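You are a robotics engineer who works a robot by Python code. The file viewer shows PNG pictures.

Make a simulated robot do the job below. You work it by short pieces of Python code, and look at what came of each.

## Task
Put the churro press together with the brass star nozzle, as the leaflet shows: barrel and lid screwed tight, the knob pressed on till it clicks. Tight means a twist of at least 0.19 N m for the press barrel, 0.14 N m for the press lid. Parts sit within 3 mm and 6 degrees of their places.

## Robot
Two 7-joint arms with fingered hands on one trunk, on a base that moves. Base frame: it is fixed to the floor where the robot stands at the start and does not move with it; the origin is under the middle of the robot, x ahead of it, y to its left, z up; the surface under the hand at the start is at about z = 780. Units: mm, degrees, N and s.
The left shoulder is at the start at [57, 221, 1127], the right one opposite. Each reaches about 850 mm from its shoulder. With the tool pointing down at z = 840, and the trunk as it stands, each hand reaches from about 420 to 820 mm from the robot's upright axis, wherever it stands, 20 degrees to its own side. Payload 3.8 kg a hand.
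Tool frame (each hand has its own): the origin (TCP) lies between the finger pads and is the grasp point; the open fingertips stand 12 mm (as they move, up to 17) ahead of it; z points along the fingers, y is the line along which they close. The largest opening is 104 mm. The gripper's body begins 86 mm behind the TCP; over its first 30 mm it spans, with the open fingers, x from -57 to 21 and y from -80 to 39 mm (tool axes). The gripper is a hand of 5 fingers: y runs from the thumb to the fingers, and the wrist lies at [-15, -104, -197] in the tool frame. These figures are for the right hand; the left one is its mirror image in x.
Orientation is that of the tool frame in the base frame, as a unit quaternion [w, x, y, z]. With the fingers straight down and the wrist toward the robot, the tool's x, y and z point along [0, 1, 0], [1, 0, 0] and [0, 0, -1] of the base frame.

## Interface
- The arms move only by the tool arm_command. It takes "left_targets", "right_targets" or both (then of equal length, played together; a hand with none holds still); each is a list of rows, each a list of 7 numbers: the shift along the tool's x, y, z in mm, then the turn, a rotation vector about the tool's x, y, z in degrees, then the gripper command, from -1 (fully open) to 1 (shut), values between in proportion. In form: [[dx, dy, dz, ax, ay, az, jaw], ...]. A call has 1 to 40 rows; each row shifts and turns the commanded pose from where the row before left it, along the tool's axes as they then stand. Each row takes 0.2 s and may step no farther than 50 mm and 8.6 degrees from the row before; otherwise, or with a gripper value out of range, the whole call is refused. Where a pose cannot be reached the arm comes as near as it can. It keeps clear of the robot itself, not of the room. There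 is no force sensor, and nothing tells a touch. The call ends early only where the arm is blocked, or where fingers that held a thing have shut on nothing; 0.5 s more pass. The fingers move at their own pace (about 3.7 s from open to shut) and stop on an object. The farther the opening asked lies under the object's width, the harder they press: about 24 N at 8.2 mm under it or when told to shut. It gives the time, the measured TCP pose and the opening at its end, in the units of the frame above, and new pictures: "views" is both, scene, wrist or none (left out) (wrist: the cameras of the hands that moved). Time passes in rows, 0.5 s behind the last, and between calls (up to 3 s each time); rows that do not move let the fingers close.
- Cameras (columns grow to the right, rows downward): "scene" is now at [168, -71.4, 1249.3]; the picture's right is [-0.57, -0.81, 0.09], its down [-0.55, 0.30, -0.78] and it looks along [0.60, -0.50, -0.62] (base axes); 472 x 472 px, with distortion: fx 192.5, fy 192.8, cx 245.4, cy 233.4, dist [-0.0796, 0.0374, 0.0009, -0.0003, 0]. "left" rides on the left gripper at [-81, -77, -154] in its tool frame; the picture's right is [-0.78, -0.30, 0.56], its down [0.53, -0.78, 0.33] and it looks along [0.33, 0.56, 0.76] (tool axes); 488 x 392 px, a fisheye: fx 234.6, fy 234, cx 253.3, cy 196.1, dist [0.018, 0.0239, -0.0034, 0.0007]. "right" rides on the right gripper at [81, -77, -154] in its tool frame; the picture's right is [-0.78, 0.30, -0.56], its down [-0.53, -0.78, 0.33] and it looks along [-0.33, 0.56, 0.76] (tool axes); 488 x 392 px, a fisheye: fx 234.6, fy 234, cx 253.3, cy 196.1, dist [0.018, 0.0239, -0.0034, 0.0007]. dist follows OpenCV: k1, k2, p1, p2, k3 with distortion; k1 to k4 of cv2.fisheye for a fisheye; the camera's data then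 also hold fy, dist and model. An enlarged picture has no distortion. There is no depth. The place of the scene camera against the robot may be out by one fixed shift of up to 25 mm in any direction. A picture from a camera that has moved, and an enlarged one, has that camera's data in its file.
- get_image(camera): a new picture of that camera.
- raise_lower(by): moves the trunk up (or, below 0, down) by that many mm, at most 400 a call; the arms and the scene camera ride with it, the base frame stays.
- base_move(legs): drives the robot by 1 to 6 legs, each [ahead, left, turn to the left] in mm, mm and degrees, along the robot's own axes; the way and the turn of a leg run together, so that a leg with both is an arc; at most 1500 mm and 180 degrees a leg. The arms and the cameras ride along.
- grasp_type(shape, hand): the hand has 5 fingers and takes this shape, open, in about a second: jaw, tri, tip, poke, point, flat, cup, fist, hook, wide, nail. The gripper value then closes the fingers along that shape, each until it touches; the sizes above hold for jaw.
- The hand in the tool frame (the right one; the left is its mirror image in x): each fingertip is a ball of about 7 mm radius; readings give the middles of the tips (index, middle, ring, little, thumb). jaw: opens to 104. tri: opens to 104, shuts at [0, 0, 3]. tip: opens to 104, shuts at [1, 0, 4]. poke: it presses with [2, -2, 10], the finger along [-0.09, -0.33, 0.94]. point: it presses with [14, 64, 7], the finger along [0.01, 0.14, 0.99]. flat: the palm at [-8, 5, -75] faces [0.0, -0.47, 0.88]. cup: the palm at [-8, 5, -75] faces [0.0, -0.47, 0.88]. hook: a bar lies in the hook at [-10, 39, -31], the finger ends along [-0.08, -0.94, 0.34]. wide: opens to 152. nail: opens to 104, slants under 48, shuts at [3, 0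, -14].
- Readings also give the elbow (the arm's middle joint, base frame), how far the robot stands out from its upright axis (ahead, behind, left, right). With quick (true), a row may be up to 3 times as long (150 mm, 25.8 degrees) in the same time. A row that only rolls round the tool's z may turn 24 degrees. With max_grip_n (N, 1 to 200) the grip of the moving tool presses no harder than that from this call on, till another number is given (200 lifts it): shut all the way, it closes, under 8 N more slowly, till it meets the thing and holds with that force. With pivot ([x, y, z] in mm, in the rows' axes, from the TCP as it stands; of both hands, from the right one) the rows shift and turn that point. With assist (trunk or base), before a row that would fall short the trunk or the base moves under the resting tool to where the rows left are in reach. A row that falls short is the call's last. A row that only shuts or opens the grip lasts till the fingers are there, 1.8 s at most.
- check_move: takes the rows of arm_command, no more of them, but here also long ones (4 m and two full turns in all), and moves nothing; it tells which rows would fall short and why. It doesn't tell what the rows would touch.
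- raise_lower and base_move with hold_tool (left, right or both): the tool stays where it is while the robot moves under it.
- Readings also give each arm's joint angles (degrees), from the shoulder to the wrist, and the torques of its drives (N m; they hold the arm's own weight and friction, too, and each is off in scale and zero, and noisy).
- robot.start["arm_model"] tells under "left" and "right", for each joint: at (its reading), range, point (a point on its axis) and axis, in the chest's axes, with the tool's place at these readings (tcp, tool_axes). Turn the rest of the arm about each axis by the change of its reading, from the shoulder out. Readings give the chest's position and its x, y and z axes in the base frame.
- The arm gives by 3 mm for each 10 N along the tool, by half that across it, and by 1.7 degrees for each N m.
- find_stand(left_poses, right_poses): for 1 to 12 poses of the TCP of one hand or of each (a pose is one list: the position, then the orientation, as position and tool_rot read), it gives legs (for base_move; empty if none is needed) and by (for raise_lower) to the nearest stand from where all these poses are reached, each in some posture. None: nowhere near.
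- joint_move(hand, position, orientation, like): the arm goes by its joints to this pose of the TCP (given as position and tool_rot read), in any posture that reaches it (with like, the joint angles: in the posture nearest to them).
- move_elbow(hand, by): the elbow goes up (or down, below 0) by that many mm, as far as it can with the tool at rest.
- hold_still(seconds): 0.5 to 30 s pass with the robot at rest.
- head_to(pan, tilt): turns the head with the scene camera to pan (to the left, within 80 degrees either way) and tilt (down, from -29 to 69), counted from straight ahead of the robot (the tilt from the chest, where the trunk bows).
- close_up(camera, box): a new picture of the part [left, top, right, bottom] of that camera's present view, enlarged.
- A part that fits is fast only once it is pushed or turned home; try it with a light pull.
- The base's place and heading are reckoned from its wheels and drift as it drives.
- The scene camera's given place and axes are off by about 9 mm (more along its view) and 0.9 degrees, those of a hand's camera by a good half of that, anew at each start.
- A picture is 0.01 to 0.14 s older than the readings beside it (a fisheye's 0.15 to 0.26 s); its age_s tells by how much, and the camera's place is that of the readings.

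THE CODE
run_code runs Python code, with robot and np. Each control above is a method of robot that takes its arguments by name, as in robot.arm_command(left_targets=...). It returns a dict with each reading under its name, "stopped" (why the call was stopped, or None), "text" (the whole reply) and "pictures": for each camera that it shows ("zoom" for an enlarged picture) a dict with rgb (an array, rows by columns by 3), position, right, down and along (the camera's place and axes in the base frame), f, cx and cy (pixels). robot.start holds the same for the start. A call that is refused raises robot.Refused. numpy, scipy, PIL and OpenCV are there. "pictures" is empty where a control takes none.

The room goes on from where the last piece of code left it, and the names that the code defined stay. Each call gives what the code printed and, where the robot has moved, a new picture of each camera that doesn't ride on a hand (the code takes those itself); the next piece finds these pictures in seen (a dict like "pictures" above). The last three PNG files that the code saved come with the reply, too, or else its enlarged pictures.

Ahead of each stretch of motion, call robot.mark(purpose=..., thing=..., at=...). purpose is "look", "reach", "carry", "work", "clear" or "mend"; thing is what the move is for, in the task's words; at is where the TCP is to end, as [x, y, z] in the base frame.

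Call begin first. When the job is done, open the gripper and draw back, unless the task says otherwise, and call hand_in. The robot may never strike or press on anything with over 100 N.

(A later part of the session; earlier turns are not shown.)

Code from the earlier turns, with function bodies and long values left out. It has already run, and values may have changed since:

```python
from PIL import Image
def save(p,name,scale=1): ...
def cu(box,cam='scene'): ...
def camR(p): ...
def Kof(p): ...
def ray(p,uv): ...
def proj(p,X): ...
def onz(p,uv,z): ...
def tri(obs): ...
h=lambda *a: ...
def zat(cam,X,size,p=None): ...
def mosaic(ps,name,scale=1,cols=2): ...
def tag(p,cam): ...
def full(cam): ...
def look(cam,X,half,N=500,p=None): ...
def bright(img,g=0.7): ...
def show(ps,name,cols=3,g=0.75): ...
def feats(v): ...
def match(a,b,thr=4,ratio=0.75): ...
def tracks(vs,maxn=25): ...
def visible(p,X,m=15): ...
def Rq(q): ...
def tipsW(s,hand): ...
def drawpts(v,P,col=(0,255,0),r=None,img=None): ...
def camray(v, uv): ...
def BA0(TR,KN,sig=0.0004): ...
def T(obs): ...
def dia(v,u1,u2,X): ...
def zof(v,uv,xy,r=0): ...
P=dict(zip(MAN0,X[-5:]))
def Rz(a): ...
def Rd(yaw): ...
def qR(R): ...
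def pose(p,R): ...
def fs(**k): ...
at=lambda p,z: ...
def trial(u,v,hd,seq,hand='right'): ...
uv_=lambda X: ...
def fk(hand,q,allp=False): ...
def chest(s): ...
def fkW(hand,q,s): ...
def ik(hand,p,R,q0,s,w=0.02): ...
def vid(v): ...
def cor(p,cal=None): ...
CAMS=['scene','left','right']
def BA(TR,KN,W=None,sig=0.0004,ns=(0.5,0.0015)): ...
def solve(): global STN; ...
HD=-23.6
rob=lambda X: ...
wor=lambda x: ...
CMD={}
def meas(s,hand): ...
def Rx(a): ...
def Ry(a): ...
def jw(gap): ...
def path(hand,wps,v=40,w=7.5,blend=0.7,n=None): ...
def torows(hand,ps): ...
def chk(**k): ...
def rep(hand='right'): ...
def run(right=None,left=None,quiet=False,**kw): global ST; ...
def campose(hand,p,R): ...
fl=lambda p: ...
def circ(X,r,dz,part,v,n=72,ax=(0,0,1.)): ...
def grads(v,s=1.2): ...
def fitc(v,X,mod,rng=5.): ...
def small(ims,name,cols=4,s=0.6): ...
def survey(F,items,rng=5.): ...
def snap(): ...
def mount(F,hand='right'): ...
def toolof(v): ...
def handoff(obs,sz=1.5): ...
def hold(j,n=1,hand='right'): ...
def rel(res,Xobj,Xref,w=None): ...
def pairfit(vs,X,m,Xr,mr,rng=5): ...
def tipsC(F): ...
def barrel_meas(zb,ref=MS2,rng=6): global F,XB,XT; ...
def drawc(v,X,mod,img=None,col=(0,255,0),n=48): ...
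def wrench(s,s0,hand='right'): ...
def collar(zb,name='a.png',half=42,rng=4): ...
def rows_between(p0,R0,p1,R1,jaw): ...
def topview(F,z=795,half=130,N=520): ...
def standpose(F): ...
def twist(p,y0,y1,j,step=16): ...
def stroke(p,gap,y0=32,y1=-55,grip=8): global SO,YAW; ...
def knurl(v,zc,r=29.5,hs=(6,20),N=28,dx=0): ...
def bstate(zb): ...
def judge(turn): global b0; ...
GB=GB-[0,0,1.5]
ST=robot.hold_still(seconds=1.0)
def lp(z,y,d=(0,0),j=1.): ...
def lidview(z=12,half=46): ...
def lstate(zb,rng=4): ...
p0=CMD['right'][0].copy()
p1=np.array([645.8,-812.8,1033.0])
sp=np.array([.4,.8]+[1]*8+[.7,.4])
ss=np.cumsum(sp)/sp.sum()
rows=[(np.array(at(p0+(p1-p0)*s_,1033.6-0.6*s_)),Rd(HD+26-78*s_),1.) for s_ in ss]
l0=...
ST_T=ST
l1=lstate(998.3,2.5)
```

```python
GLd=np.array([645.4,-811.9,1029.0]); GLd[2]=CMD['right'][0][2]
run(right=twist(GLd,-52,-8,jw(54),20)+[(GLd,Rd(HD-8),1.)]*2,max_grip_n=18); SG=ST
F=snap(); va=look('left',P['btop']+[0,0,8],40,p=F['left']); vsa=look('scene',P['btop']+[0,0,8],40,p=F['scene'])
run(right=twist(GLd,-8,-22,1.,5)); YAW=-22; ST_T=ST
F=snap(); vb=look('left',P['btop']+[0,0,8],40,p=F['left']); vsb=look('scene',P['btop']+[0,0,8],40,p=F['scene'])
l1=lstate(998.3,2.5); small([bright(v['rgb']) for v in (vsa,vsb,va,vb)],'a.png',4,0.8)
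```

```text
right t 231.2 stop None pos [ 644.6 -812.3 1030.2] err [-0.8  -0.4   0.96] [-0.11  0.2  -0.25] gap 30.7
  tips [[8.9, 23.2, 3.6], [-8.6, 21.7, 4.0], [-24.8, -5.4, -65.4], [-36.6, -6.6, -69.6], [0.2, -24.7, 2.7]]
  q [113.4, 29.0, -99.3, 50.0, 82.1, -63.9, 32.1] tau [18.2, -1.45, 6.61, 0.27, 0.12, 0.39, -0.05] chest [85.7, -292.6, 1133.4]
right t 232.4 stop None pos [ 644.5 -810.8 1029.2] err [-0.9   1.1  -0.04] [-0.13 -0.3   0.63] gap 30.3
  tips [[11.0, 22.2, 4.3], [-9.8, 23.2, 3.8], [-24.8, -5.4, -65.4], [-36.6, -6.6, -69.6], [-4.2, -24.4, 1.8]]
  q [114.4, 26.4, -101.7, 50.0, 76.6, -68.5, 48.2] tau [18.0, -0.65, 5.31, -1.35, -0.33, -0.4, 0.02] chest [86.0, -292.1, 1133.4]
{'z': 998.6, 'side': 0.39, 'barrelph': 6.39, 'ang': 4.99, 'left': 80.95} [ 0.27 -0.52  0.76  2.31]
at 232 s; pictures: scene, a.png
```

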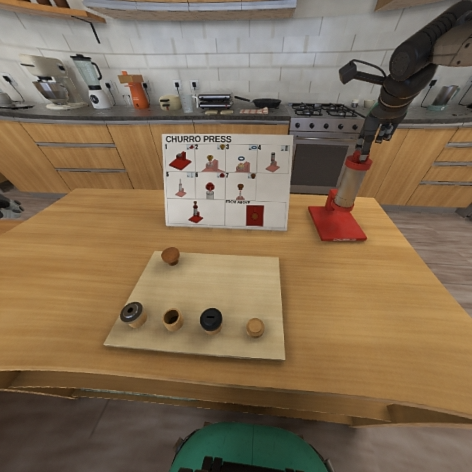

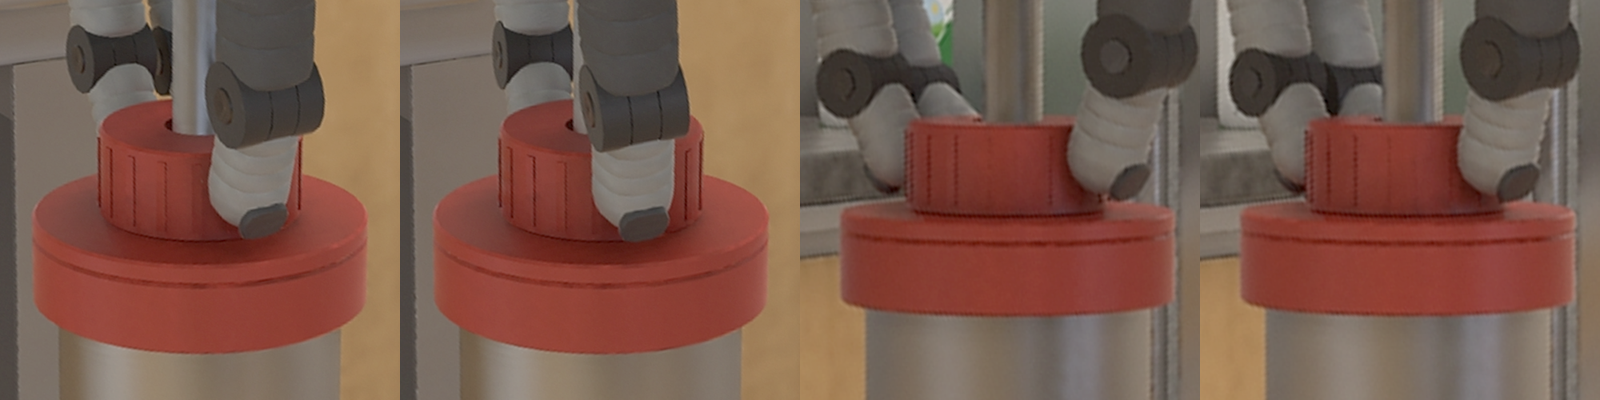

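```python
run(right=twist(GLd,-22,-28,1.,6),max_grip_n=22); YAW=-28; ST_T2=ST
F=snap(); vc=look('scene',P['btop']+[0,0,8],40,p=F['scene'])
robot.mark(purpose='clear',thing='press lid',at=fl(at(GLd,1105)))
run(right=hold(jw(56),2)); print(wrench(ST_T,ST)); print(wrench(ST_T2,ST))
F=snap(); vd=look('scene',P['btop']+[0,0,8],40,p=F['scene'])
l1=lstate(998.3,2.5); small([bright(v['rgb']) for v in (vsa,vsb,vc,vd)],'a.png',4,0.8)
VK=[look(c,at(P['knob'],812),40,p=F[c]) for c in CAMS[:2]]; show(VK,'b.png',2)
```

```text
right t 233.3 stop None pos [ 644.8 -810.7 1029.1] err [-0.6   1.2  -0.14] [0.   0.   0.39] gap 29.6
  tips [[11.0, 22.2, 4.3], [-10.1, 22.0, 4.7], [-24.8, -5.4, -65.4], [-36.6, -6.6, -69.6], [-1.8, -24.1, 2.4]]
  q [114.1, 23.8, -103.4, 47.3, 75.8, -70.7, 54.0] tau [17.6, 1.2, 5.11, -1.67, -0.56, -0.67, 0.02] chest [83.2, -291.3, 1136.3]
right t 235.1 stop None pos [ 644.  -810.  1029.5] err [-1.4   1.9   0.26] [ 0.11  0.04 -0.12] gap 55.9
  tips [[9.4, 35.0, 4.4], [-8.9, 34.5, 4.3], [-25.7, -7.4, -55.8], [-36.9, -7.7, -61.2], [-0.5, -35.9, 3.5]]
  q [114.1, 23.7, -103.5, 47.1, 75.8, -71.0, 54.4] tau [19.45, -0.74, 6.01, -1.39, -0.68, 0.44, -0.1] chest [82.7, -291.3, 1136.3]
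(array([-2.02,  0.08, -1.45]), array([ 0.01,  0.29, -0.3 ]), array([2.03, 0.71, 0.58, 0.18, 0.42, 0.12]))
(array([-5.06, -2.02, -1.98]), array([ 0.15, -0.27, -0.21]), array([2.09, 0.72, 0.58, 0.18, 0.43, 0.13]))
{'z': 998.5, 'side': 0.32, 'barrelph': 5.48, 'ang': 4.98, 'left': 81.03} [-0.01 -0.35  0.71  2.24]
at 235 s; pictures: scene, a.png, b.png
```

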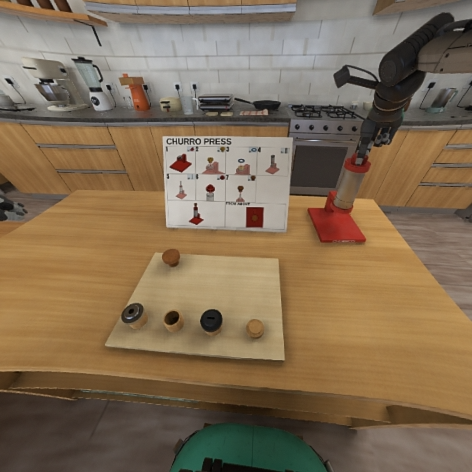

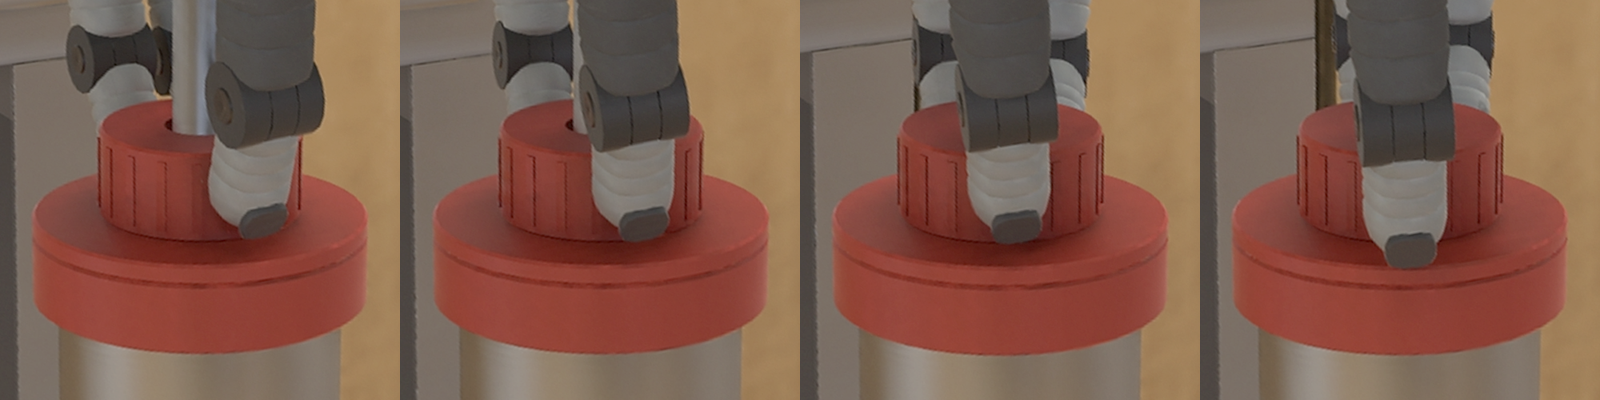

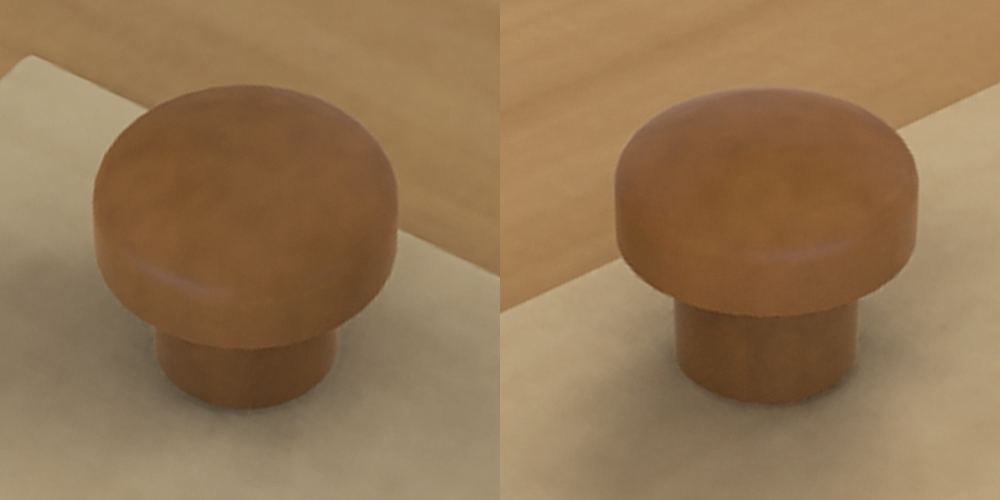

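```python
K0,e=T([(VK[0],(246,340)),(VK[1],(267,353))]); print(K0,e)
def xy_from(vs,us):
    A=[];b=[]
    for v,u in zip(vs,us):
        q=cor(v); d=ray(q,(u,250)); n=np.array([d[1],-d[0]]); n/=np.linalg.norm(n); A.append(n); b.append(n@q['position'][:2])
    return np.linalg.lstsq(np.array(A),np.array(b),rcond=None)[0]
kxy=xy_from(VK,(246,266.5)); print(kxy)
v=VK[1]; print('stem bottom',zof(v,(267,404),kxy,14.5),'head bottom',zof(v,(267,317),kxy,23.3),'side',zof(v,(115,180),kxy),zof(v,(116,228),kxy),'d',dia(v,115,418,at(kxy,822)))
v=VK[0]; print('stem bottom',zof(v,(246,408),kxy,14.5),'head bottom',zof(v,(246,349),kxy,23.3))
P['knob']=np.array(at(kxy,815))
a=look('scene',cor(F['scene'])['position']+ray(cor(F['scene']),(195,212))*650,42,p=F['scene'],N=900); Image.fromarray(bright(a['rgb'])).save('a.png')
Eb=np.array([1.,4,0])
pr_=path('right',[(at(GLd,1118),Rd(HD-15),None),(wor((640,-120,1105)),Rd(HD),jw(64)),(at(P['knob']-Eb,925),Rd(HD+40),None),(at(P['knob']-Eb,858),None,None)],v=44)
pr_+=[pr_[-1]]*2
print(len(pr_),chk(right=pr_+[(np.array(at(P['knob']-Eb,824)),Rd(HD+40),0.)]))
```

```text
[ 650.04 -259.31  793.17] [0.6, 0.6]
[ 649.93 -259.55]
stem bottom 793.0109657308951 head bottom 816.3497880436371 side 826.0094411905371 816.9213105705613 d 47.80896525510267
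stem bottom 793.5638596251385 head bottom 816.4773901481235
21 every row is in reach
at 235 s; pictures: scene, a.png
```

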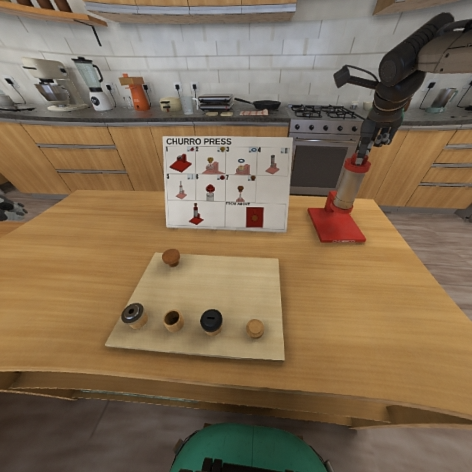

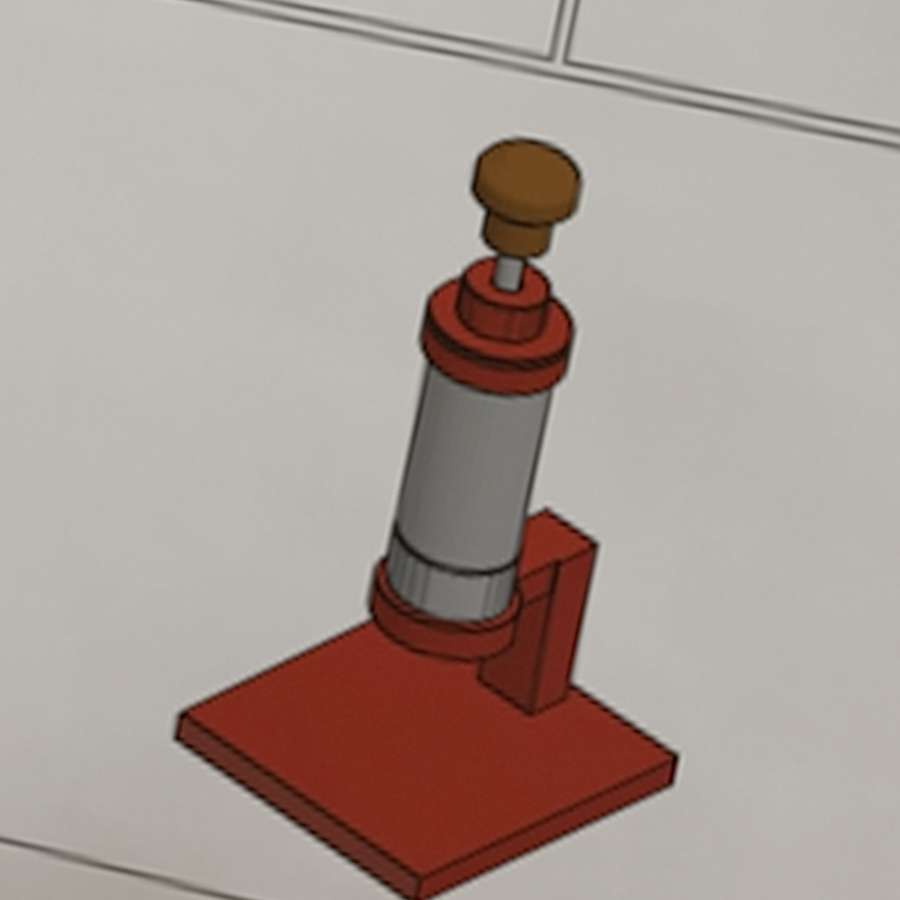

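```python
robot.mark(purpose='reach',thing='knob',at=fl(at(P['knob'],824)))
run(right=pr_)
P['knob']=np.array(at(kxy,793.2))
MK=[(23.5,23.2,'near'),(23.6,34,'far')]
F=snap(); v=look('right',P['knob']+[0,0,25],40,p=F['right']); uv,im,inf=fitc(v,P['knob'],MK,7); print(inf)
q_=cor(v); sh=(uv-proj(q_,P['knob'])); Xh=P['knob']+[0,0,28]; uvh=proj(q_,P['knob'])+sh+(proj(q_,Xh)-proj(q_,P['knob']))*(1+inf[2]/100)
dl=handoff([(Xh,v,uvh)],0.8); print('dl',Rz(HD).T@dl)
tp=tipsC(F)
vs=[look(c,P['knob']+[0,0,40],58,p=F[c]) for c in CAMS]
out=[bright(drawpts(v,tp+(dl if v['cam']!='right' else 0),r=7),0.8) for v in vs]
small(out+[im],'a.png',4,0.9)
E=(toolof(F['right'])[0]+meas(ST,'right')[0])/2+dl-CMD['right'][0]; print('E',E,toolof(F['right'])[0]+dl-CMD['right'][0])
```

```text
right t 240.1 stop None pos [ 649.1 -266.3  859.8] err [ 0.17 -2.75  1.8 ] [ 0.11 -0.23 -0.14] gap 63.3
  tips [[9.4, 38.3, 3.9], [-8.3, 39.4, 3.5], [-24.7, -6.9, -54.2], [-36.9, -7.7, -61.2], [-0.2, -39.9, 3.6]]
  q [91.3, -11.5, -92.8, 62.0, 59.6, -55.6, 42.4] tau [15.98, -1.15, 7.85, 0.89, -0.46, 0.56, -0.1] chest [84.3, -292.6, 1132.8]
[ 2.86 -1.17  0.01  2.82]
dl [-1.01  2.64 -0.02]
E [0.38 1.27 0.77] [ 0.45  2.48 -0.25]
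at 240 s; pictures: scene, a.png
```

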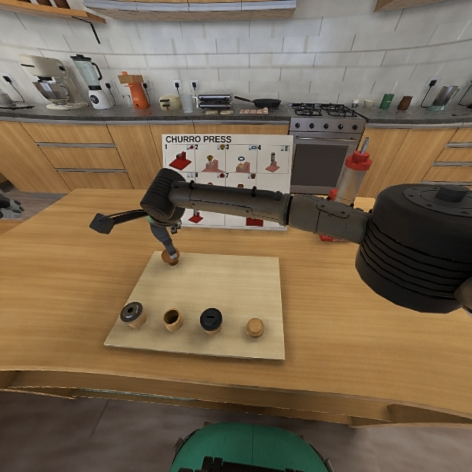

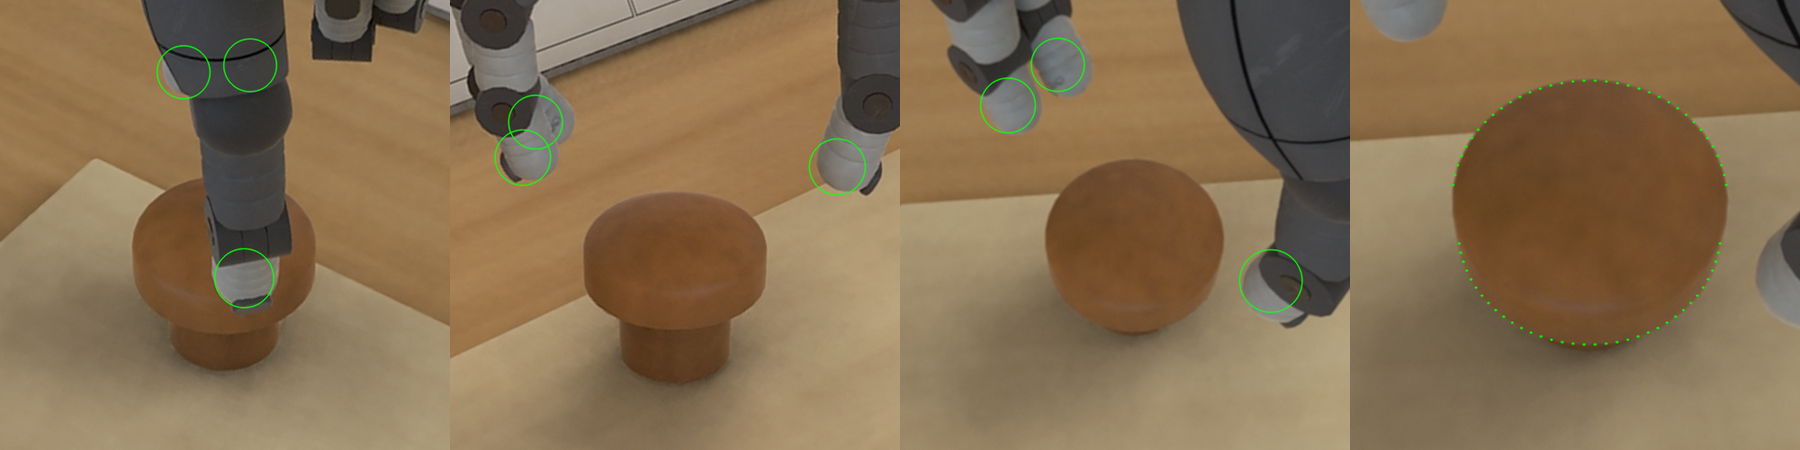

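```python
R=CMD['right'][1]; g=np.array(at(CMD['right'][0]+R@[1.8,2.0,0],823.8))
run(right=path('right',[(g+[0,0,19],None,jw(62)),(g,None,jw(58))],v=11),quiet=True)
F=snap(); v=look('right',P['knob']+[0,0,25],40,p=F['right']); uv,im0,inf=fitc(v,P['knob']-dl,MK); pt,Rt=toolof(v); it=Rt.T@(onz(cor(v),uv,P['knob'][2])-pt); print(inf,'in tool',it)
assert np.hypot(*it[:2])<3
run(right=hold(1.,2),max_grip_n=16)
robot.mark(purpose='carry',thing='knob',at=fl(at(P['neck'],1100)))
run(right=[(g+[0,0,z],R,1.) for z in (4,12,28,52)])
F=snap(); vs=[look(c,P['knob']+[0,0,75],55,p=F[c]) for c in CAMS]
small([bright(v['rgb']) for v in vs],'a.png',3,0.8)
```

```text
[-1.32  0.72  0.4   2.72] in tool [-0.24 -3.05 31.41]
Traceback (most recent call last):
  File "code69", line 4, in <module>
    assert np.hypot(*it[:2])<3
           ^^^^^^^^^^^^^^^^^^^
AssertionError
at 241 s; pictures: scene, 808_zoom.png
```

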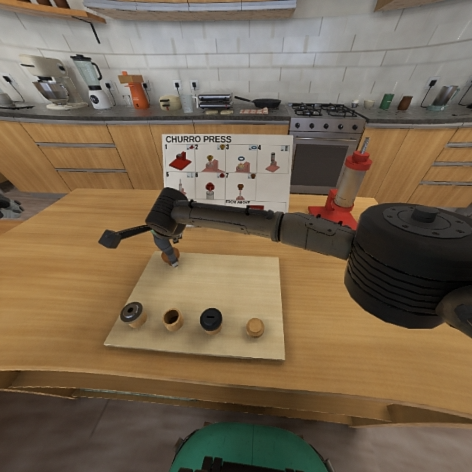

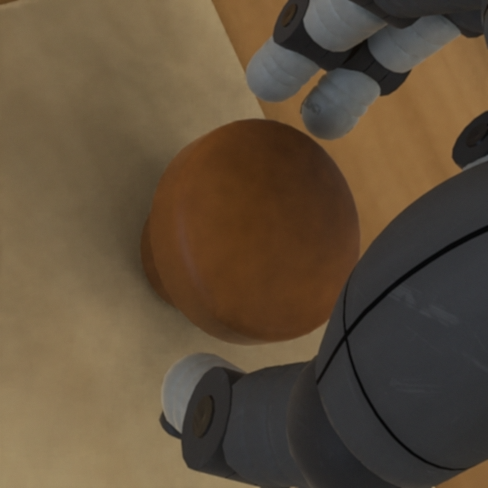

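```python
vs=[look(c,P['knob']+[0,0,28],52,p=F[c]) for c in CAMS[:2]]; show(vs,'a.png',2); rep()
tp0=np.array(at(P['knob'],824))+np.array(ST['right_fingertips'])[[0,1,4]]@R.T
for v in vs: print(proj(cor(v),tp0))
```

```text
right t 241.4 stop None pos [ 650.5 -261.5  824.2] err [ 0.16 -0.24  0.4 ] [ 0.11 -0.23 -0.14] gap 58.3
  tips [[9.4, 36.4, 4.2], [-7.6, 35.7, 3.7], [-24.7, -6.9, -54.2], [-36.9, -7.7, -61.2], [0.2, -36.4, 2.4]]
  q [87.7, -13.5, -94.5, 58.0, 57.2, -52.5, 42.1] tau [15.07, -2.42, 7.04, 0.92, -0.59, 0.62, -0.1] chest [84.4, -292.6, 1132.8]
[[193.87 140.42]
 [271.93 136.92]
 [262.34 375.51]]
[[ 68.67 262.44]
 [ 91.14 217.14]
 [423.62 265.88]]
at 241 s; pictures: a.png
```

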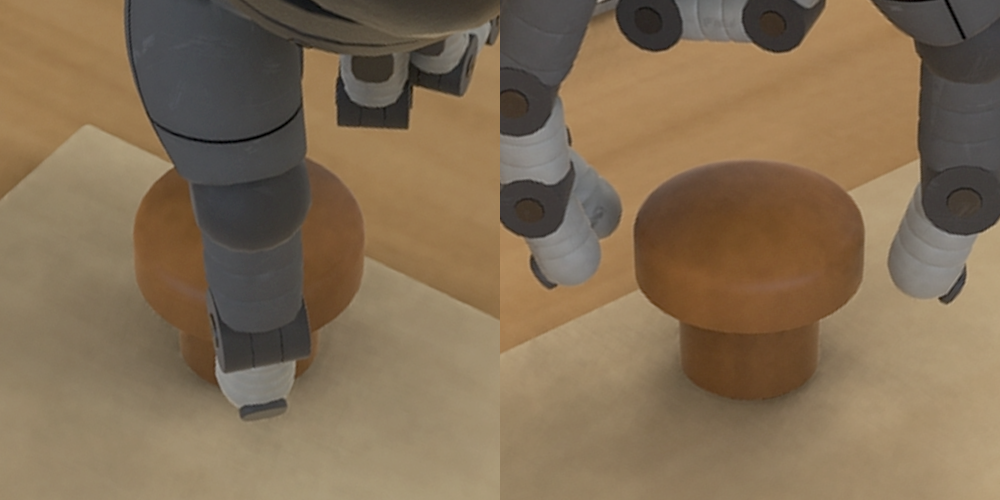

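```python
g=g+R@[-0.9,-0.6,1.2]
run(right=[(g,R,jw(54))]+[(g,R,1.)]*2,max_grip_n=16)
robot.mark(purpose='carry',thing='knob',at=fl(at(P['neck'],1100)))
run(right=[(g+[0,0,z],R,1.) for z in (4,12,28,52)])
F=snap(); vs=[look(c,P['knob']+[0,0,75],55,p=F[c]) for c in CAMS]
small([bright(v['rgb']) for v in vs],'a.png',3,0.8)
```

```text
right t 243.5 stop None pos [ 650.7 -262.6  823.3] err [ 0.68 -0.31  0.7 ] [ 0.11 -0.23 -0.14] gap 38.6
  tips [[8.7, 26.2, 3.8], [-9.3, 26.6, 4.2], [-24.2, -7.1, -62.4], [-36.0, -6.8, -67.9], [0.7, -27.8, 2.3]]
  q [87.6, -13.3, -94.5, 58.2, 57.1, -52.4, 42.1] tau [15.58, -2.19, 7.21, 1.28, -0.44, 0.5, -0.08] chest [84.4, -292.6, 1132.8]
right t 244.8 stop None pos [ 649.9 -263.   875.3] err [-0.12 -0.71  0.7 ] [ 0.21 -0.3  -0.14] gap 38.5
  tips [[8.7, 26.2, 3.8], [-9.3, 26.6, 4.2], [-25.0, -5.1, -64.9], [-37.2, -5.0, -70.2], [0.7, -27.8, 2.3]]
  q [91.7, -12.2, -90.2, 61.5, 59.3, -57.7, 41.1] tau [16.01, -0.85, 7.86, 1.07, -0.46, 0.55, -0.05] chest [84.2, -292.6, 1132.8]
at 245 s; pictures: scene, a.png
```

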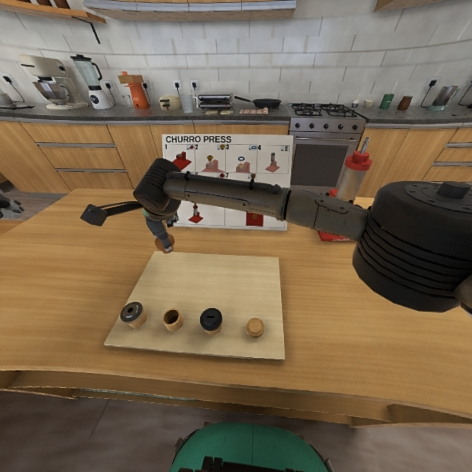

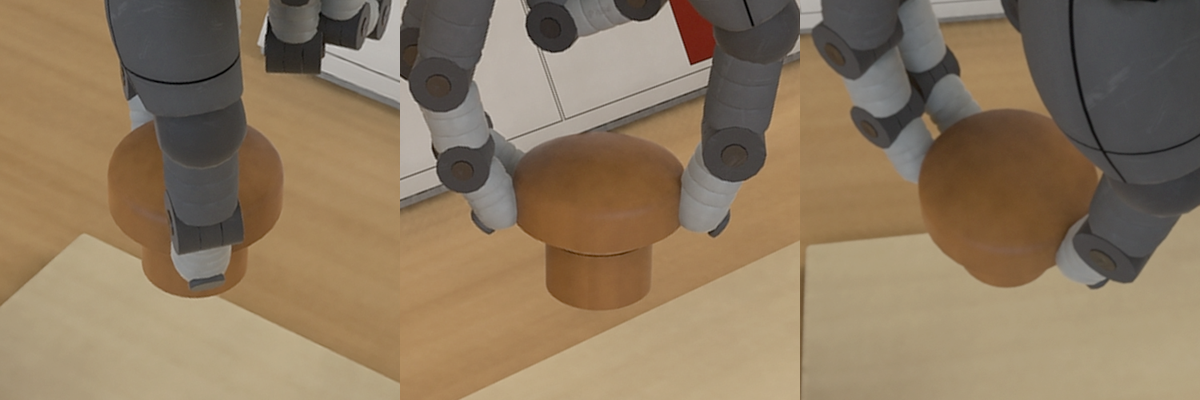

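```python
GK=np.array([645.9,-811.8,0]); RK=Rd(HD-5)
pr_=path('right',[(wor((525,215,955)),Rd(HD+35),None),(wor((645,-140,1120)),Rd(HD+3),None),(at(GK,1122),RK,None)],v=44)
pr_+=[(np.array(at(GK,z)),RK,1.) for z in (1116,1111,1109,1109,1109,1109,1109,1109)]
print(len(pr_),chk(right=pr_)); run(right=pr_); SF=ST
def kview(z=68,half=48):
    F=snap(); v2=[look(c,P['btop']+[0,0,z],half,p=F[c],N=600) for c in CAMS]; Image.fromarray(np.hstack([bright(v['rgb'],0.7) for v in v2])).save('a.png'); return v2
v2=kview()
```

```text
25 every row is in reach
right t 249.9 stop None pos [ 645.4 -811.3 1110.9] err [-0.5  0.5  1.9] [-0.1  -0.06  0.19] gap 38.1
  tips [[8.7, 26.2, 3.8], [-9.3, 26.6, 4.2], [-25.0, -5.1, -64.9], [-37.2, -5.0, -70.2], [1.2, -27.9, 2.8]]
  q [111.6, 22.9, -75.7, 38.1, 69.5, -75.6, 19.2] tau [19.73, -0.83, 5.25, 1.52, -0.33, 0.72, -0.09] chest [84.4, -292.1, 1134.2]
at 250 s; pictures: scene, a.png
```

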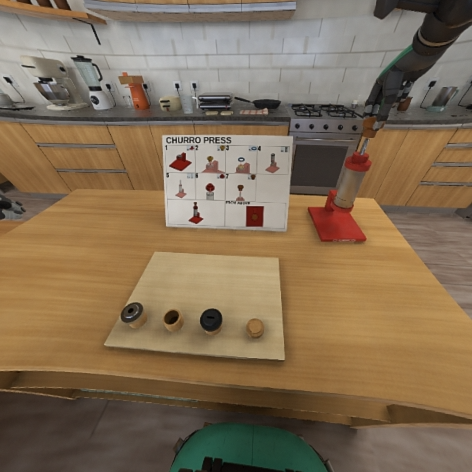

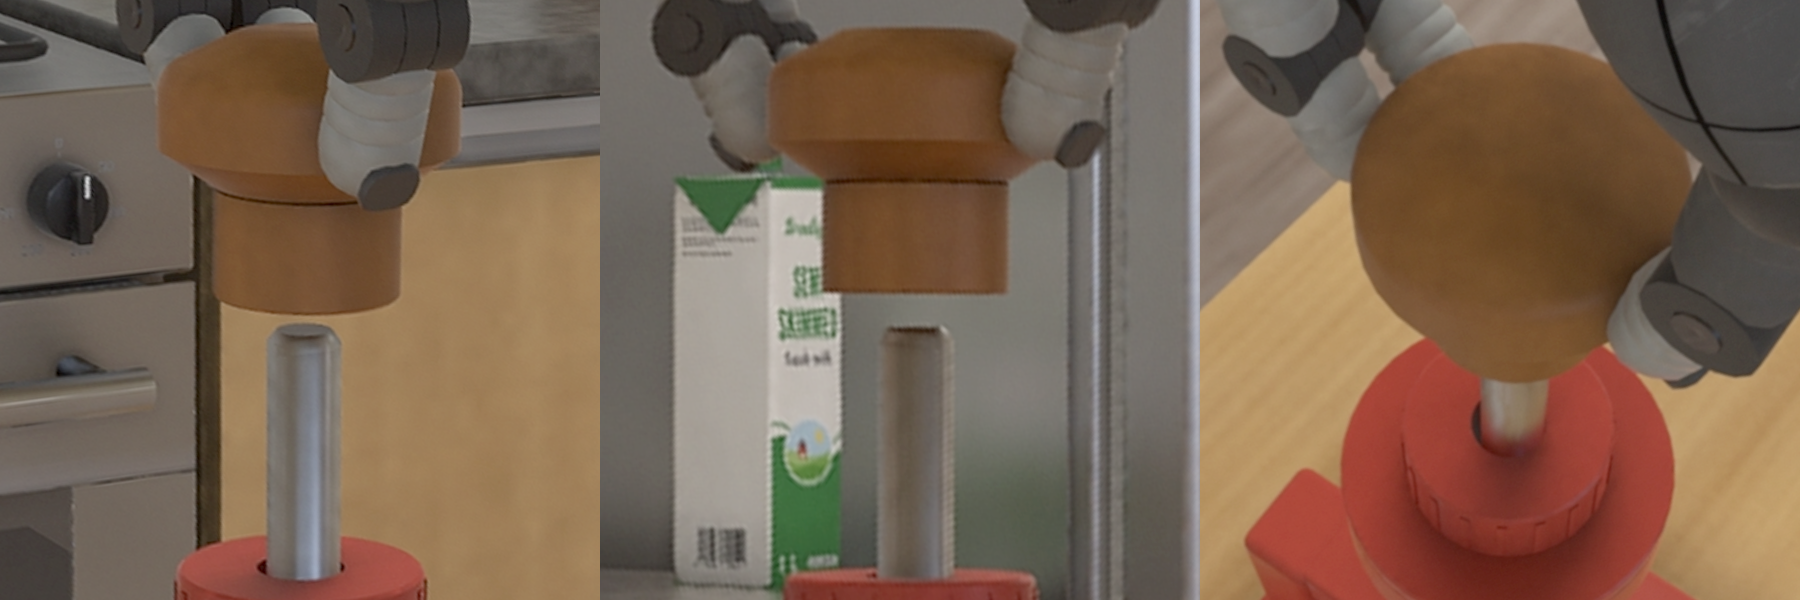

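```python
GK=GK+Rz(HD)@[-1.0,1.0,0]
robot.mark(purpose='work',thing='knob',at=fl(at(GK,1085)))
run(right=[(np.array(at(GK,z)),RK,1.) for z in (1107.5,1105.5,1103.5,1101.5,1099,1096,1093,1090,1088,1088)],max_grip_n=24)
print(wrench(ST,SF)[0]); v2=kview(58)
```

```text
right t 252.2 stop None pos [ 646.  -811.3 1088.5] err [ 0.62 -0.82  0.5 ] [-0.1  -0.06  0.19] gap 34.9
  tips [[8.7, 26.2, 3.8], [-8.9, 26.4, 4.4], [-25.0, -5.1, -64.9], [-37.2, -5.0, -70.2], [0.3, -27.8, 2.7]]
  q [109.1, 25.0, -75.7, 42.4, 68.6, -74.4, 21.6] tau [19.34, -0.78, 5.88, 1.32, -0.4, 0.8, -0.11] chest [84.4, -292.0, 1134.2]
[ 0.63 -0.6   0.53]
at 252 s; pictures: scene, a.png
```

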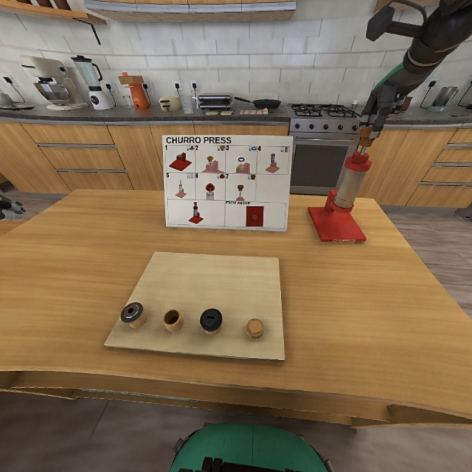

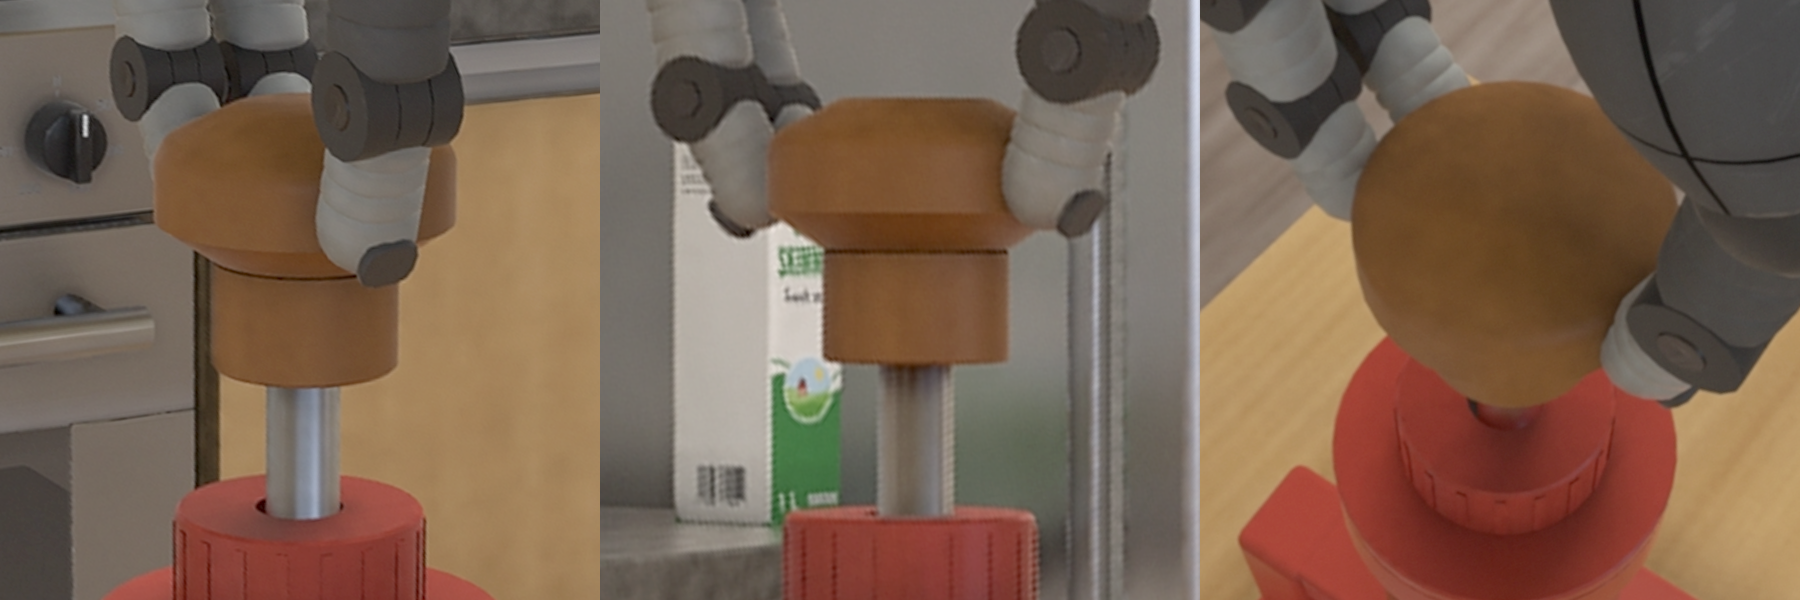

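```python
SF=ST
run(right=[(np.array(at(GK,z)),RK,1.) for z in (1085.5,1083,1080.5,1078,1076,1075,1075)])
print(wrench(ST,SF)[0]); v2=kview(58)
```

```text
right t 254.1 stop None pos [ 644.4 -809.3 1085.8] err [-0.98  1.18 10.8 ] [-0.32 -0.59  0.29] gap 35.7
  tips [[7.6, 26.0, 4.6], [-9.4, 26.7, 4.0], [-25.0, -5.1, -64.9], [-37.2, -5.0, -70.2], [-1.1, -26.4, 3.3]]
  q [110.2, 26.2, -79.1, 44.2, 71.2, -73.0, 22.8] tau [8.29, -0.7, 1.5, 1.19, 0.54, -1.13, -0.19] chest [83.9, -290.3, 1132.0]
[ -3.85   0.75 -16.73]
at 254 s; pictures: scene, a.png
```

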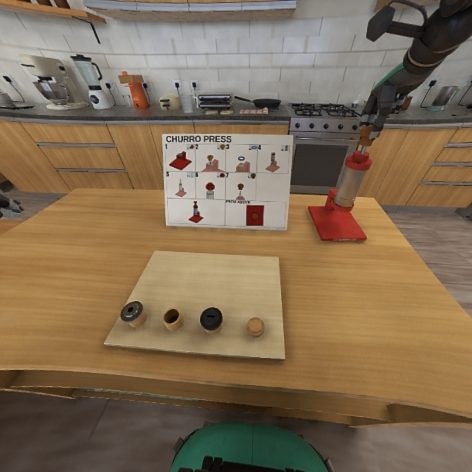

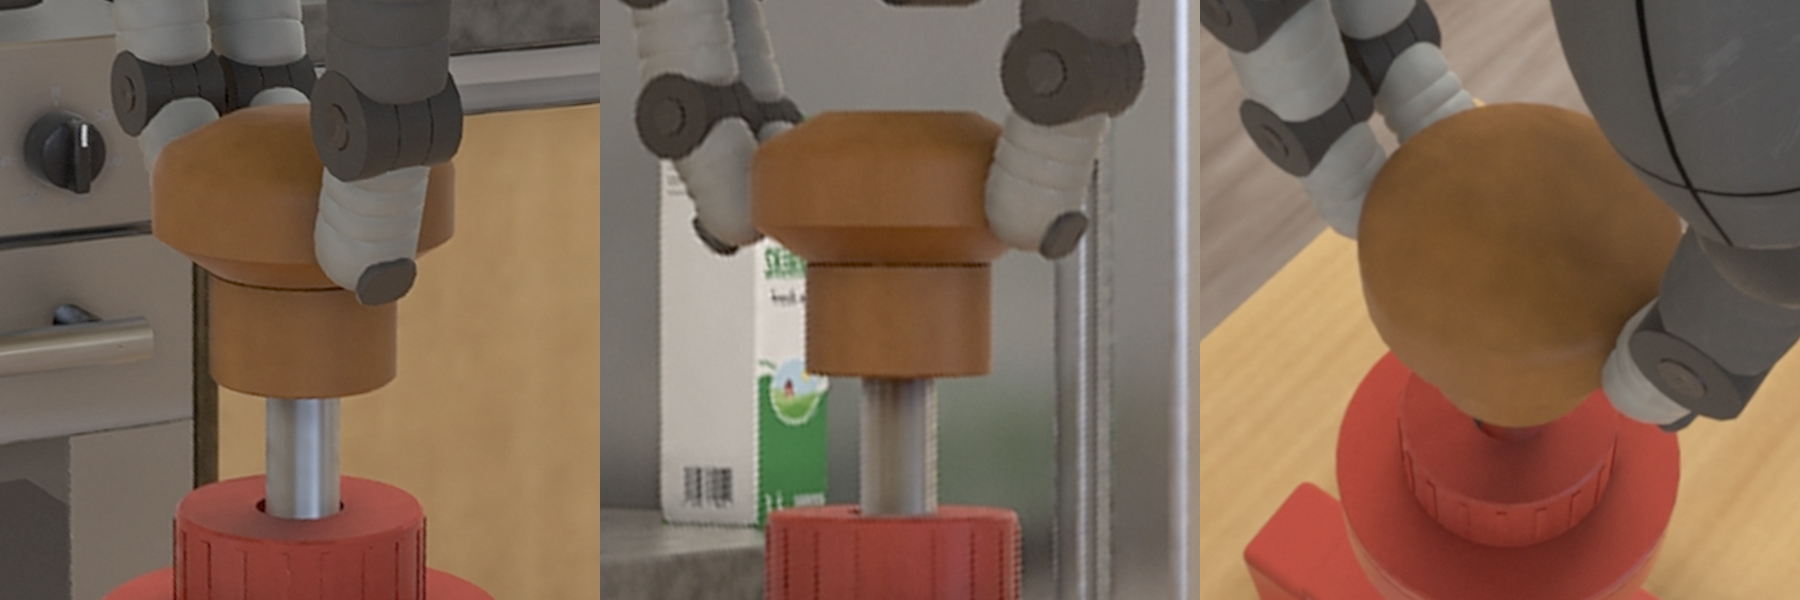

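```python
run(right=[(np.array(at(GK,z)),RK,1.) for z in (1072.5,1070.5)])
print(wrench(ST,SF)[0]); va=kview(58)
run(right=[(np.array(at(GK,z)),RK,1.) for z in (1075,1081,1087,1094,1101,1107,1109)])
vb=kview(58); small([bright(v['rgb'])[::,::] for v in va[:2]+vb[:2]],'a.png',4,0.6)
Image.fromarray(np.hstack([bright(v['rgb'],0.7)[:,100:500] for v in va[:2]+vb[:2]])).save('a.png')
```

```text
right t 254.6 stop None pos [ 644.2 -809.2 1085.5] err [-1.18  1.28 15.  ] [-0.26 -0.69  0.09] gap 36.0
  tips [[7.6, 26.0, 4.6], [-9.8, 26.7, 3.9], [-25.0, -5.1, -64.9], [-37.2, -5.0, -70.2], [0.0, -27.4, 2.5]]
  q [110.0, 26.5, -79.0, 44.6, 71.1, -72.8, 23.0] tau [5.27, -0.27, 0.49, 0.88, 0.55, -1.76, -0.26] chest [83.6, -289.8, 1132.2]
[ -5.12   0.16 -20.64]
right t 256.5 stop None pos [ 645.1 -809.9 1109. ] err [-0.28  0.58  0.  ] [-0.1  -0.06  0.09] gap 35.0
  tips [[7.6, 26.0, 4.6], [-10.2, 25.5, 4.7], [-25.0, -5.1, -64.9], [-37.2, -5.0, -70.2], [0.0, -27.4, 2.5]]
  q [112.5, 23.4, -77.7, 38.8, 71.2, -75.4, 19.8] tau [20.72, -0.92, 5.72, 1.49, -0.33, 0.82, -0.12] chest [85.0, -292.3, 1133.1]
at 257 s; pictures: scene, a.png
```

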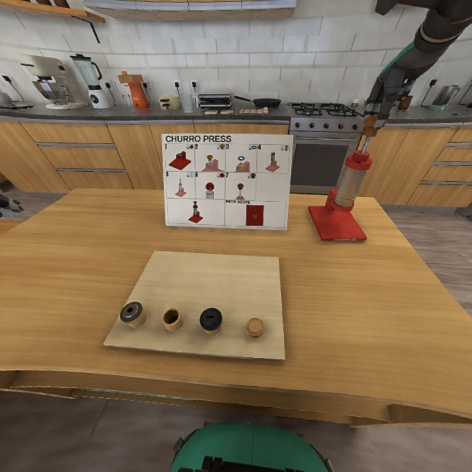

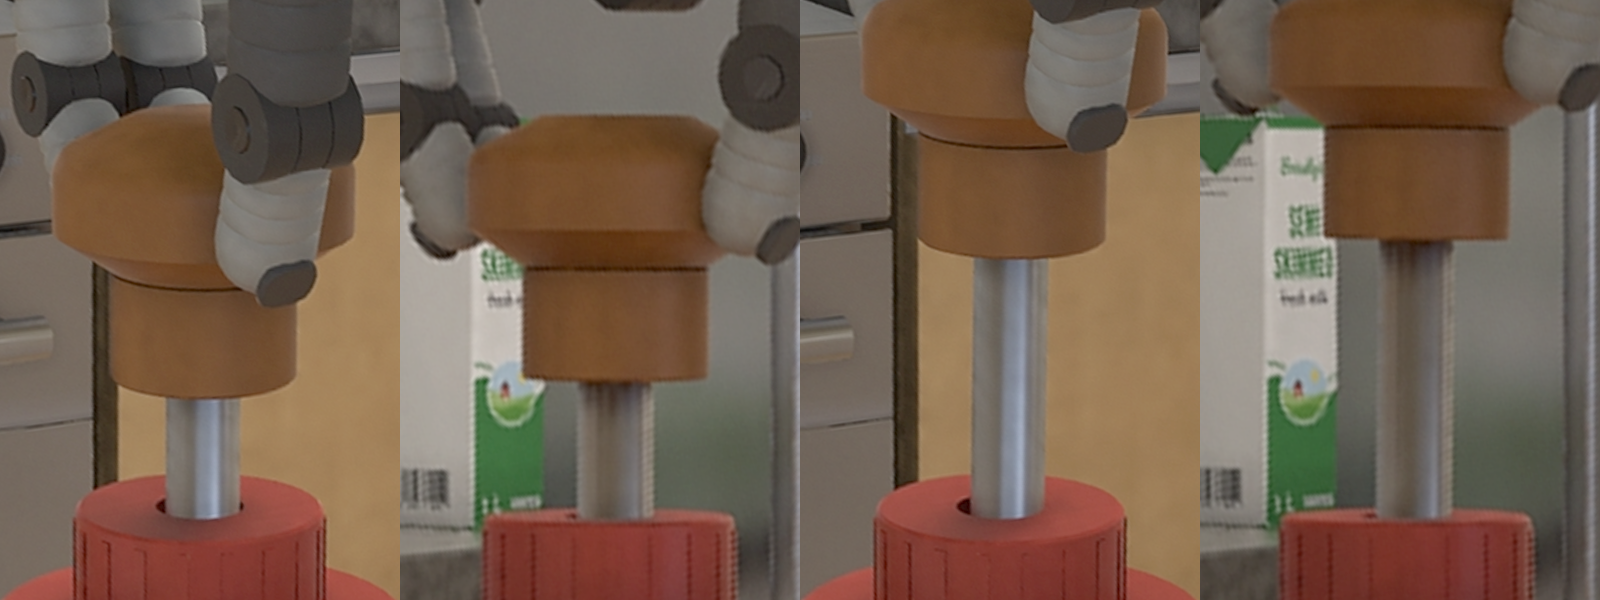

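```python
run(right=[(np.array(at(GK,z)),RK,1.) for z in (1105,1098,1092,1087.5,1084.5,1083.5)],quiet=True)
pe=wor((520,-300,1130))
robot.mark(purpose='clear',thing='churro press',at=fl(pe))
run(right=hold(jw(68)),quiet=True)
pr_=path('right',[(at(GK+Rz(HD)@[-3,0,0],1142),Rd(HD-8),jw(84)),(wor((600,-275,1142)),Rd(HD-3),-1.),(pe,Rd(HD),-1.)],v=28,blend=0.5)
print(chk(right=pr_)); run(right=pr_+pr_[-1:])
F=snap()
vs=[look(c,at(P['neck'],945),185,p=F[c],N=600) for c in CAMS]
l1=lstate(998.3,2.5); bstate(877); v2=kview(58)
Image.fromarray(np.hstack([bright(v['rgb'],0.75) for v in vs])).save('b.png')
```

```text
every row is in reach
right t 262.5 stop None pos [ 427.2 -768.  1131.6] err [-2.1   1.79  1.6 ] [-0.19 -0.13  0.03] gap 100.0
  tips [[9.0, 58.9, 3.1], [-8.7, 58.9, 3.9], [-25.0, -6.4, -57.1], [-36.3, -7.3, -61.4], [-0.4, -59.9, 0.5]]
  q [112.1, 68.1, -70.8, 105.4, 80.4, -88.9, 35.8] tau [11.77, -2.18, 8.15, -0.85, -0.48, 0.52, -0.12] chest [83.1, -292.9, 1135.2]
{'z': 998.59, 'side': 0.26, 'barrelph': 5.76, 'ang': 4.94, 'left': 81.05} [-0.01 -0.43  0.58  2.28]
{'z': 877.19, 'ph': -6.22, 'ang': 4.8, 'left': 80.99} [-6.22  0.5   4.95  0.42]
at 263 s; pictures: scene, a.png, b.png
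```

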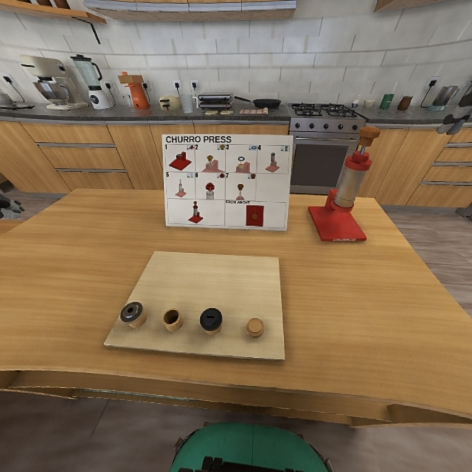

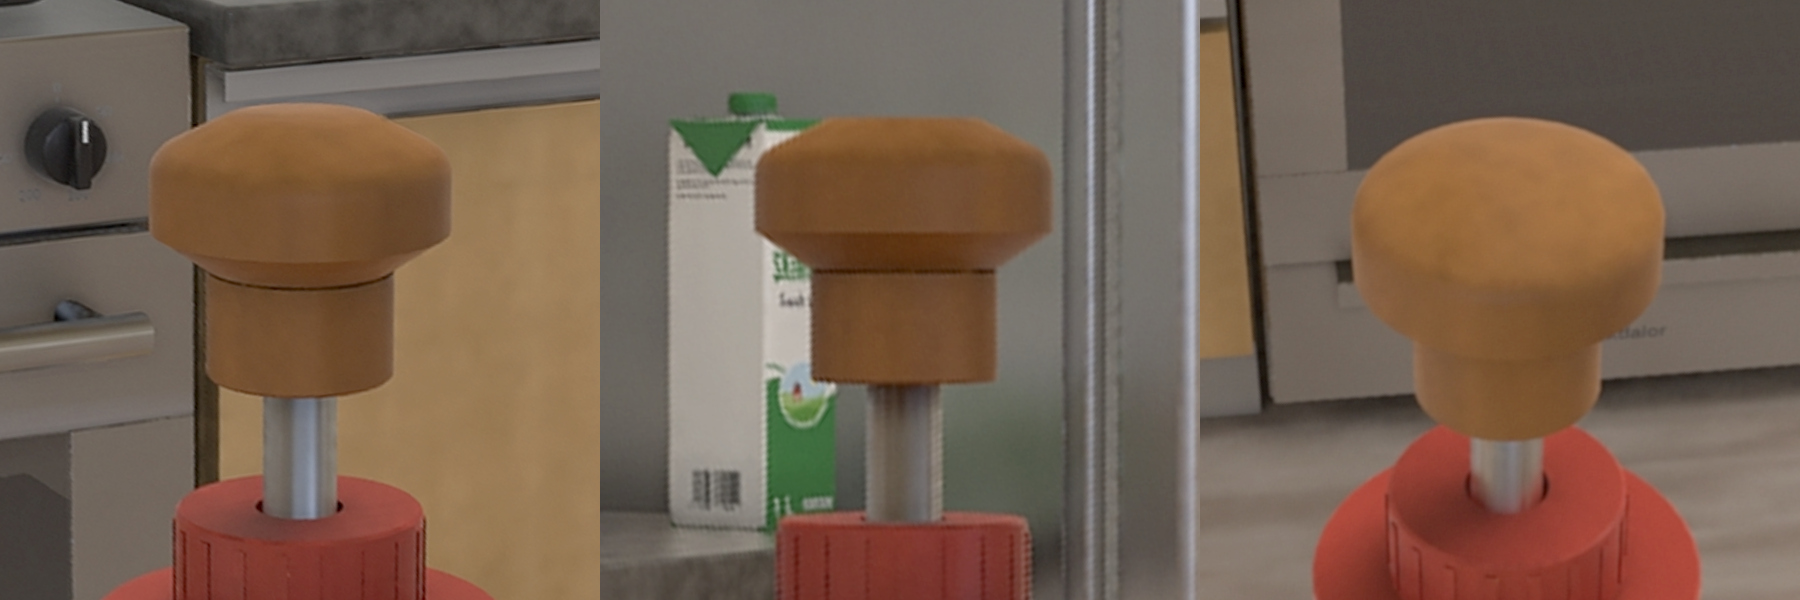

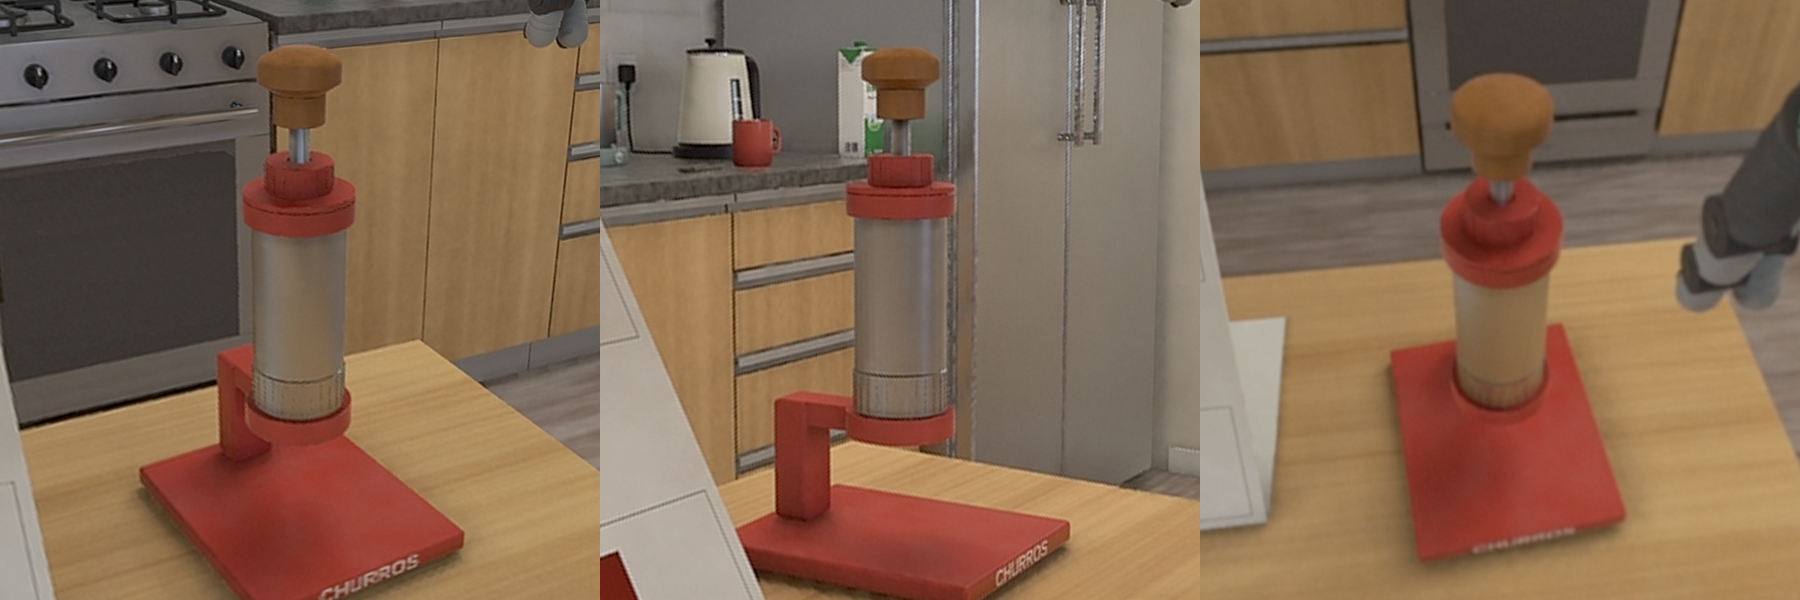

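Request:
hand_in()

```text
Handed in.
```

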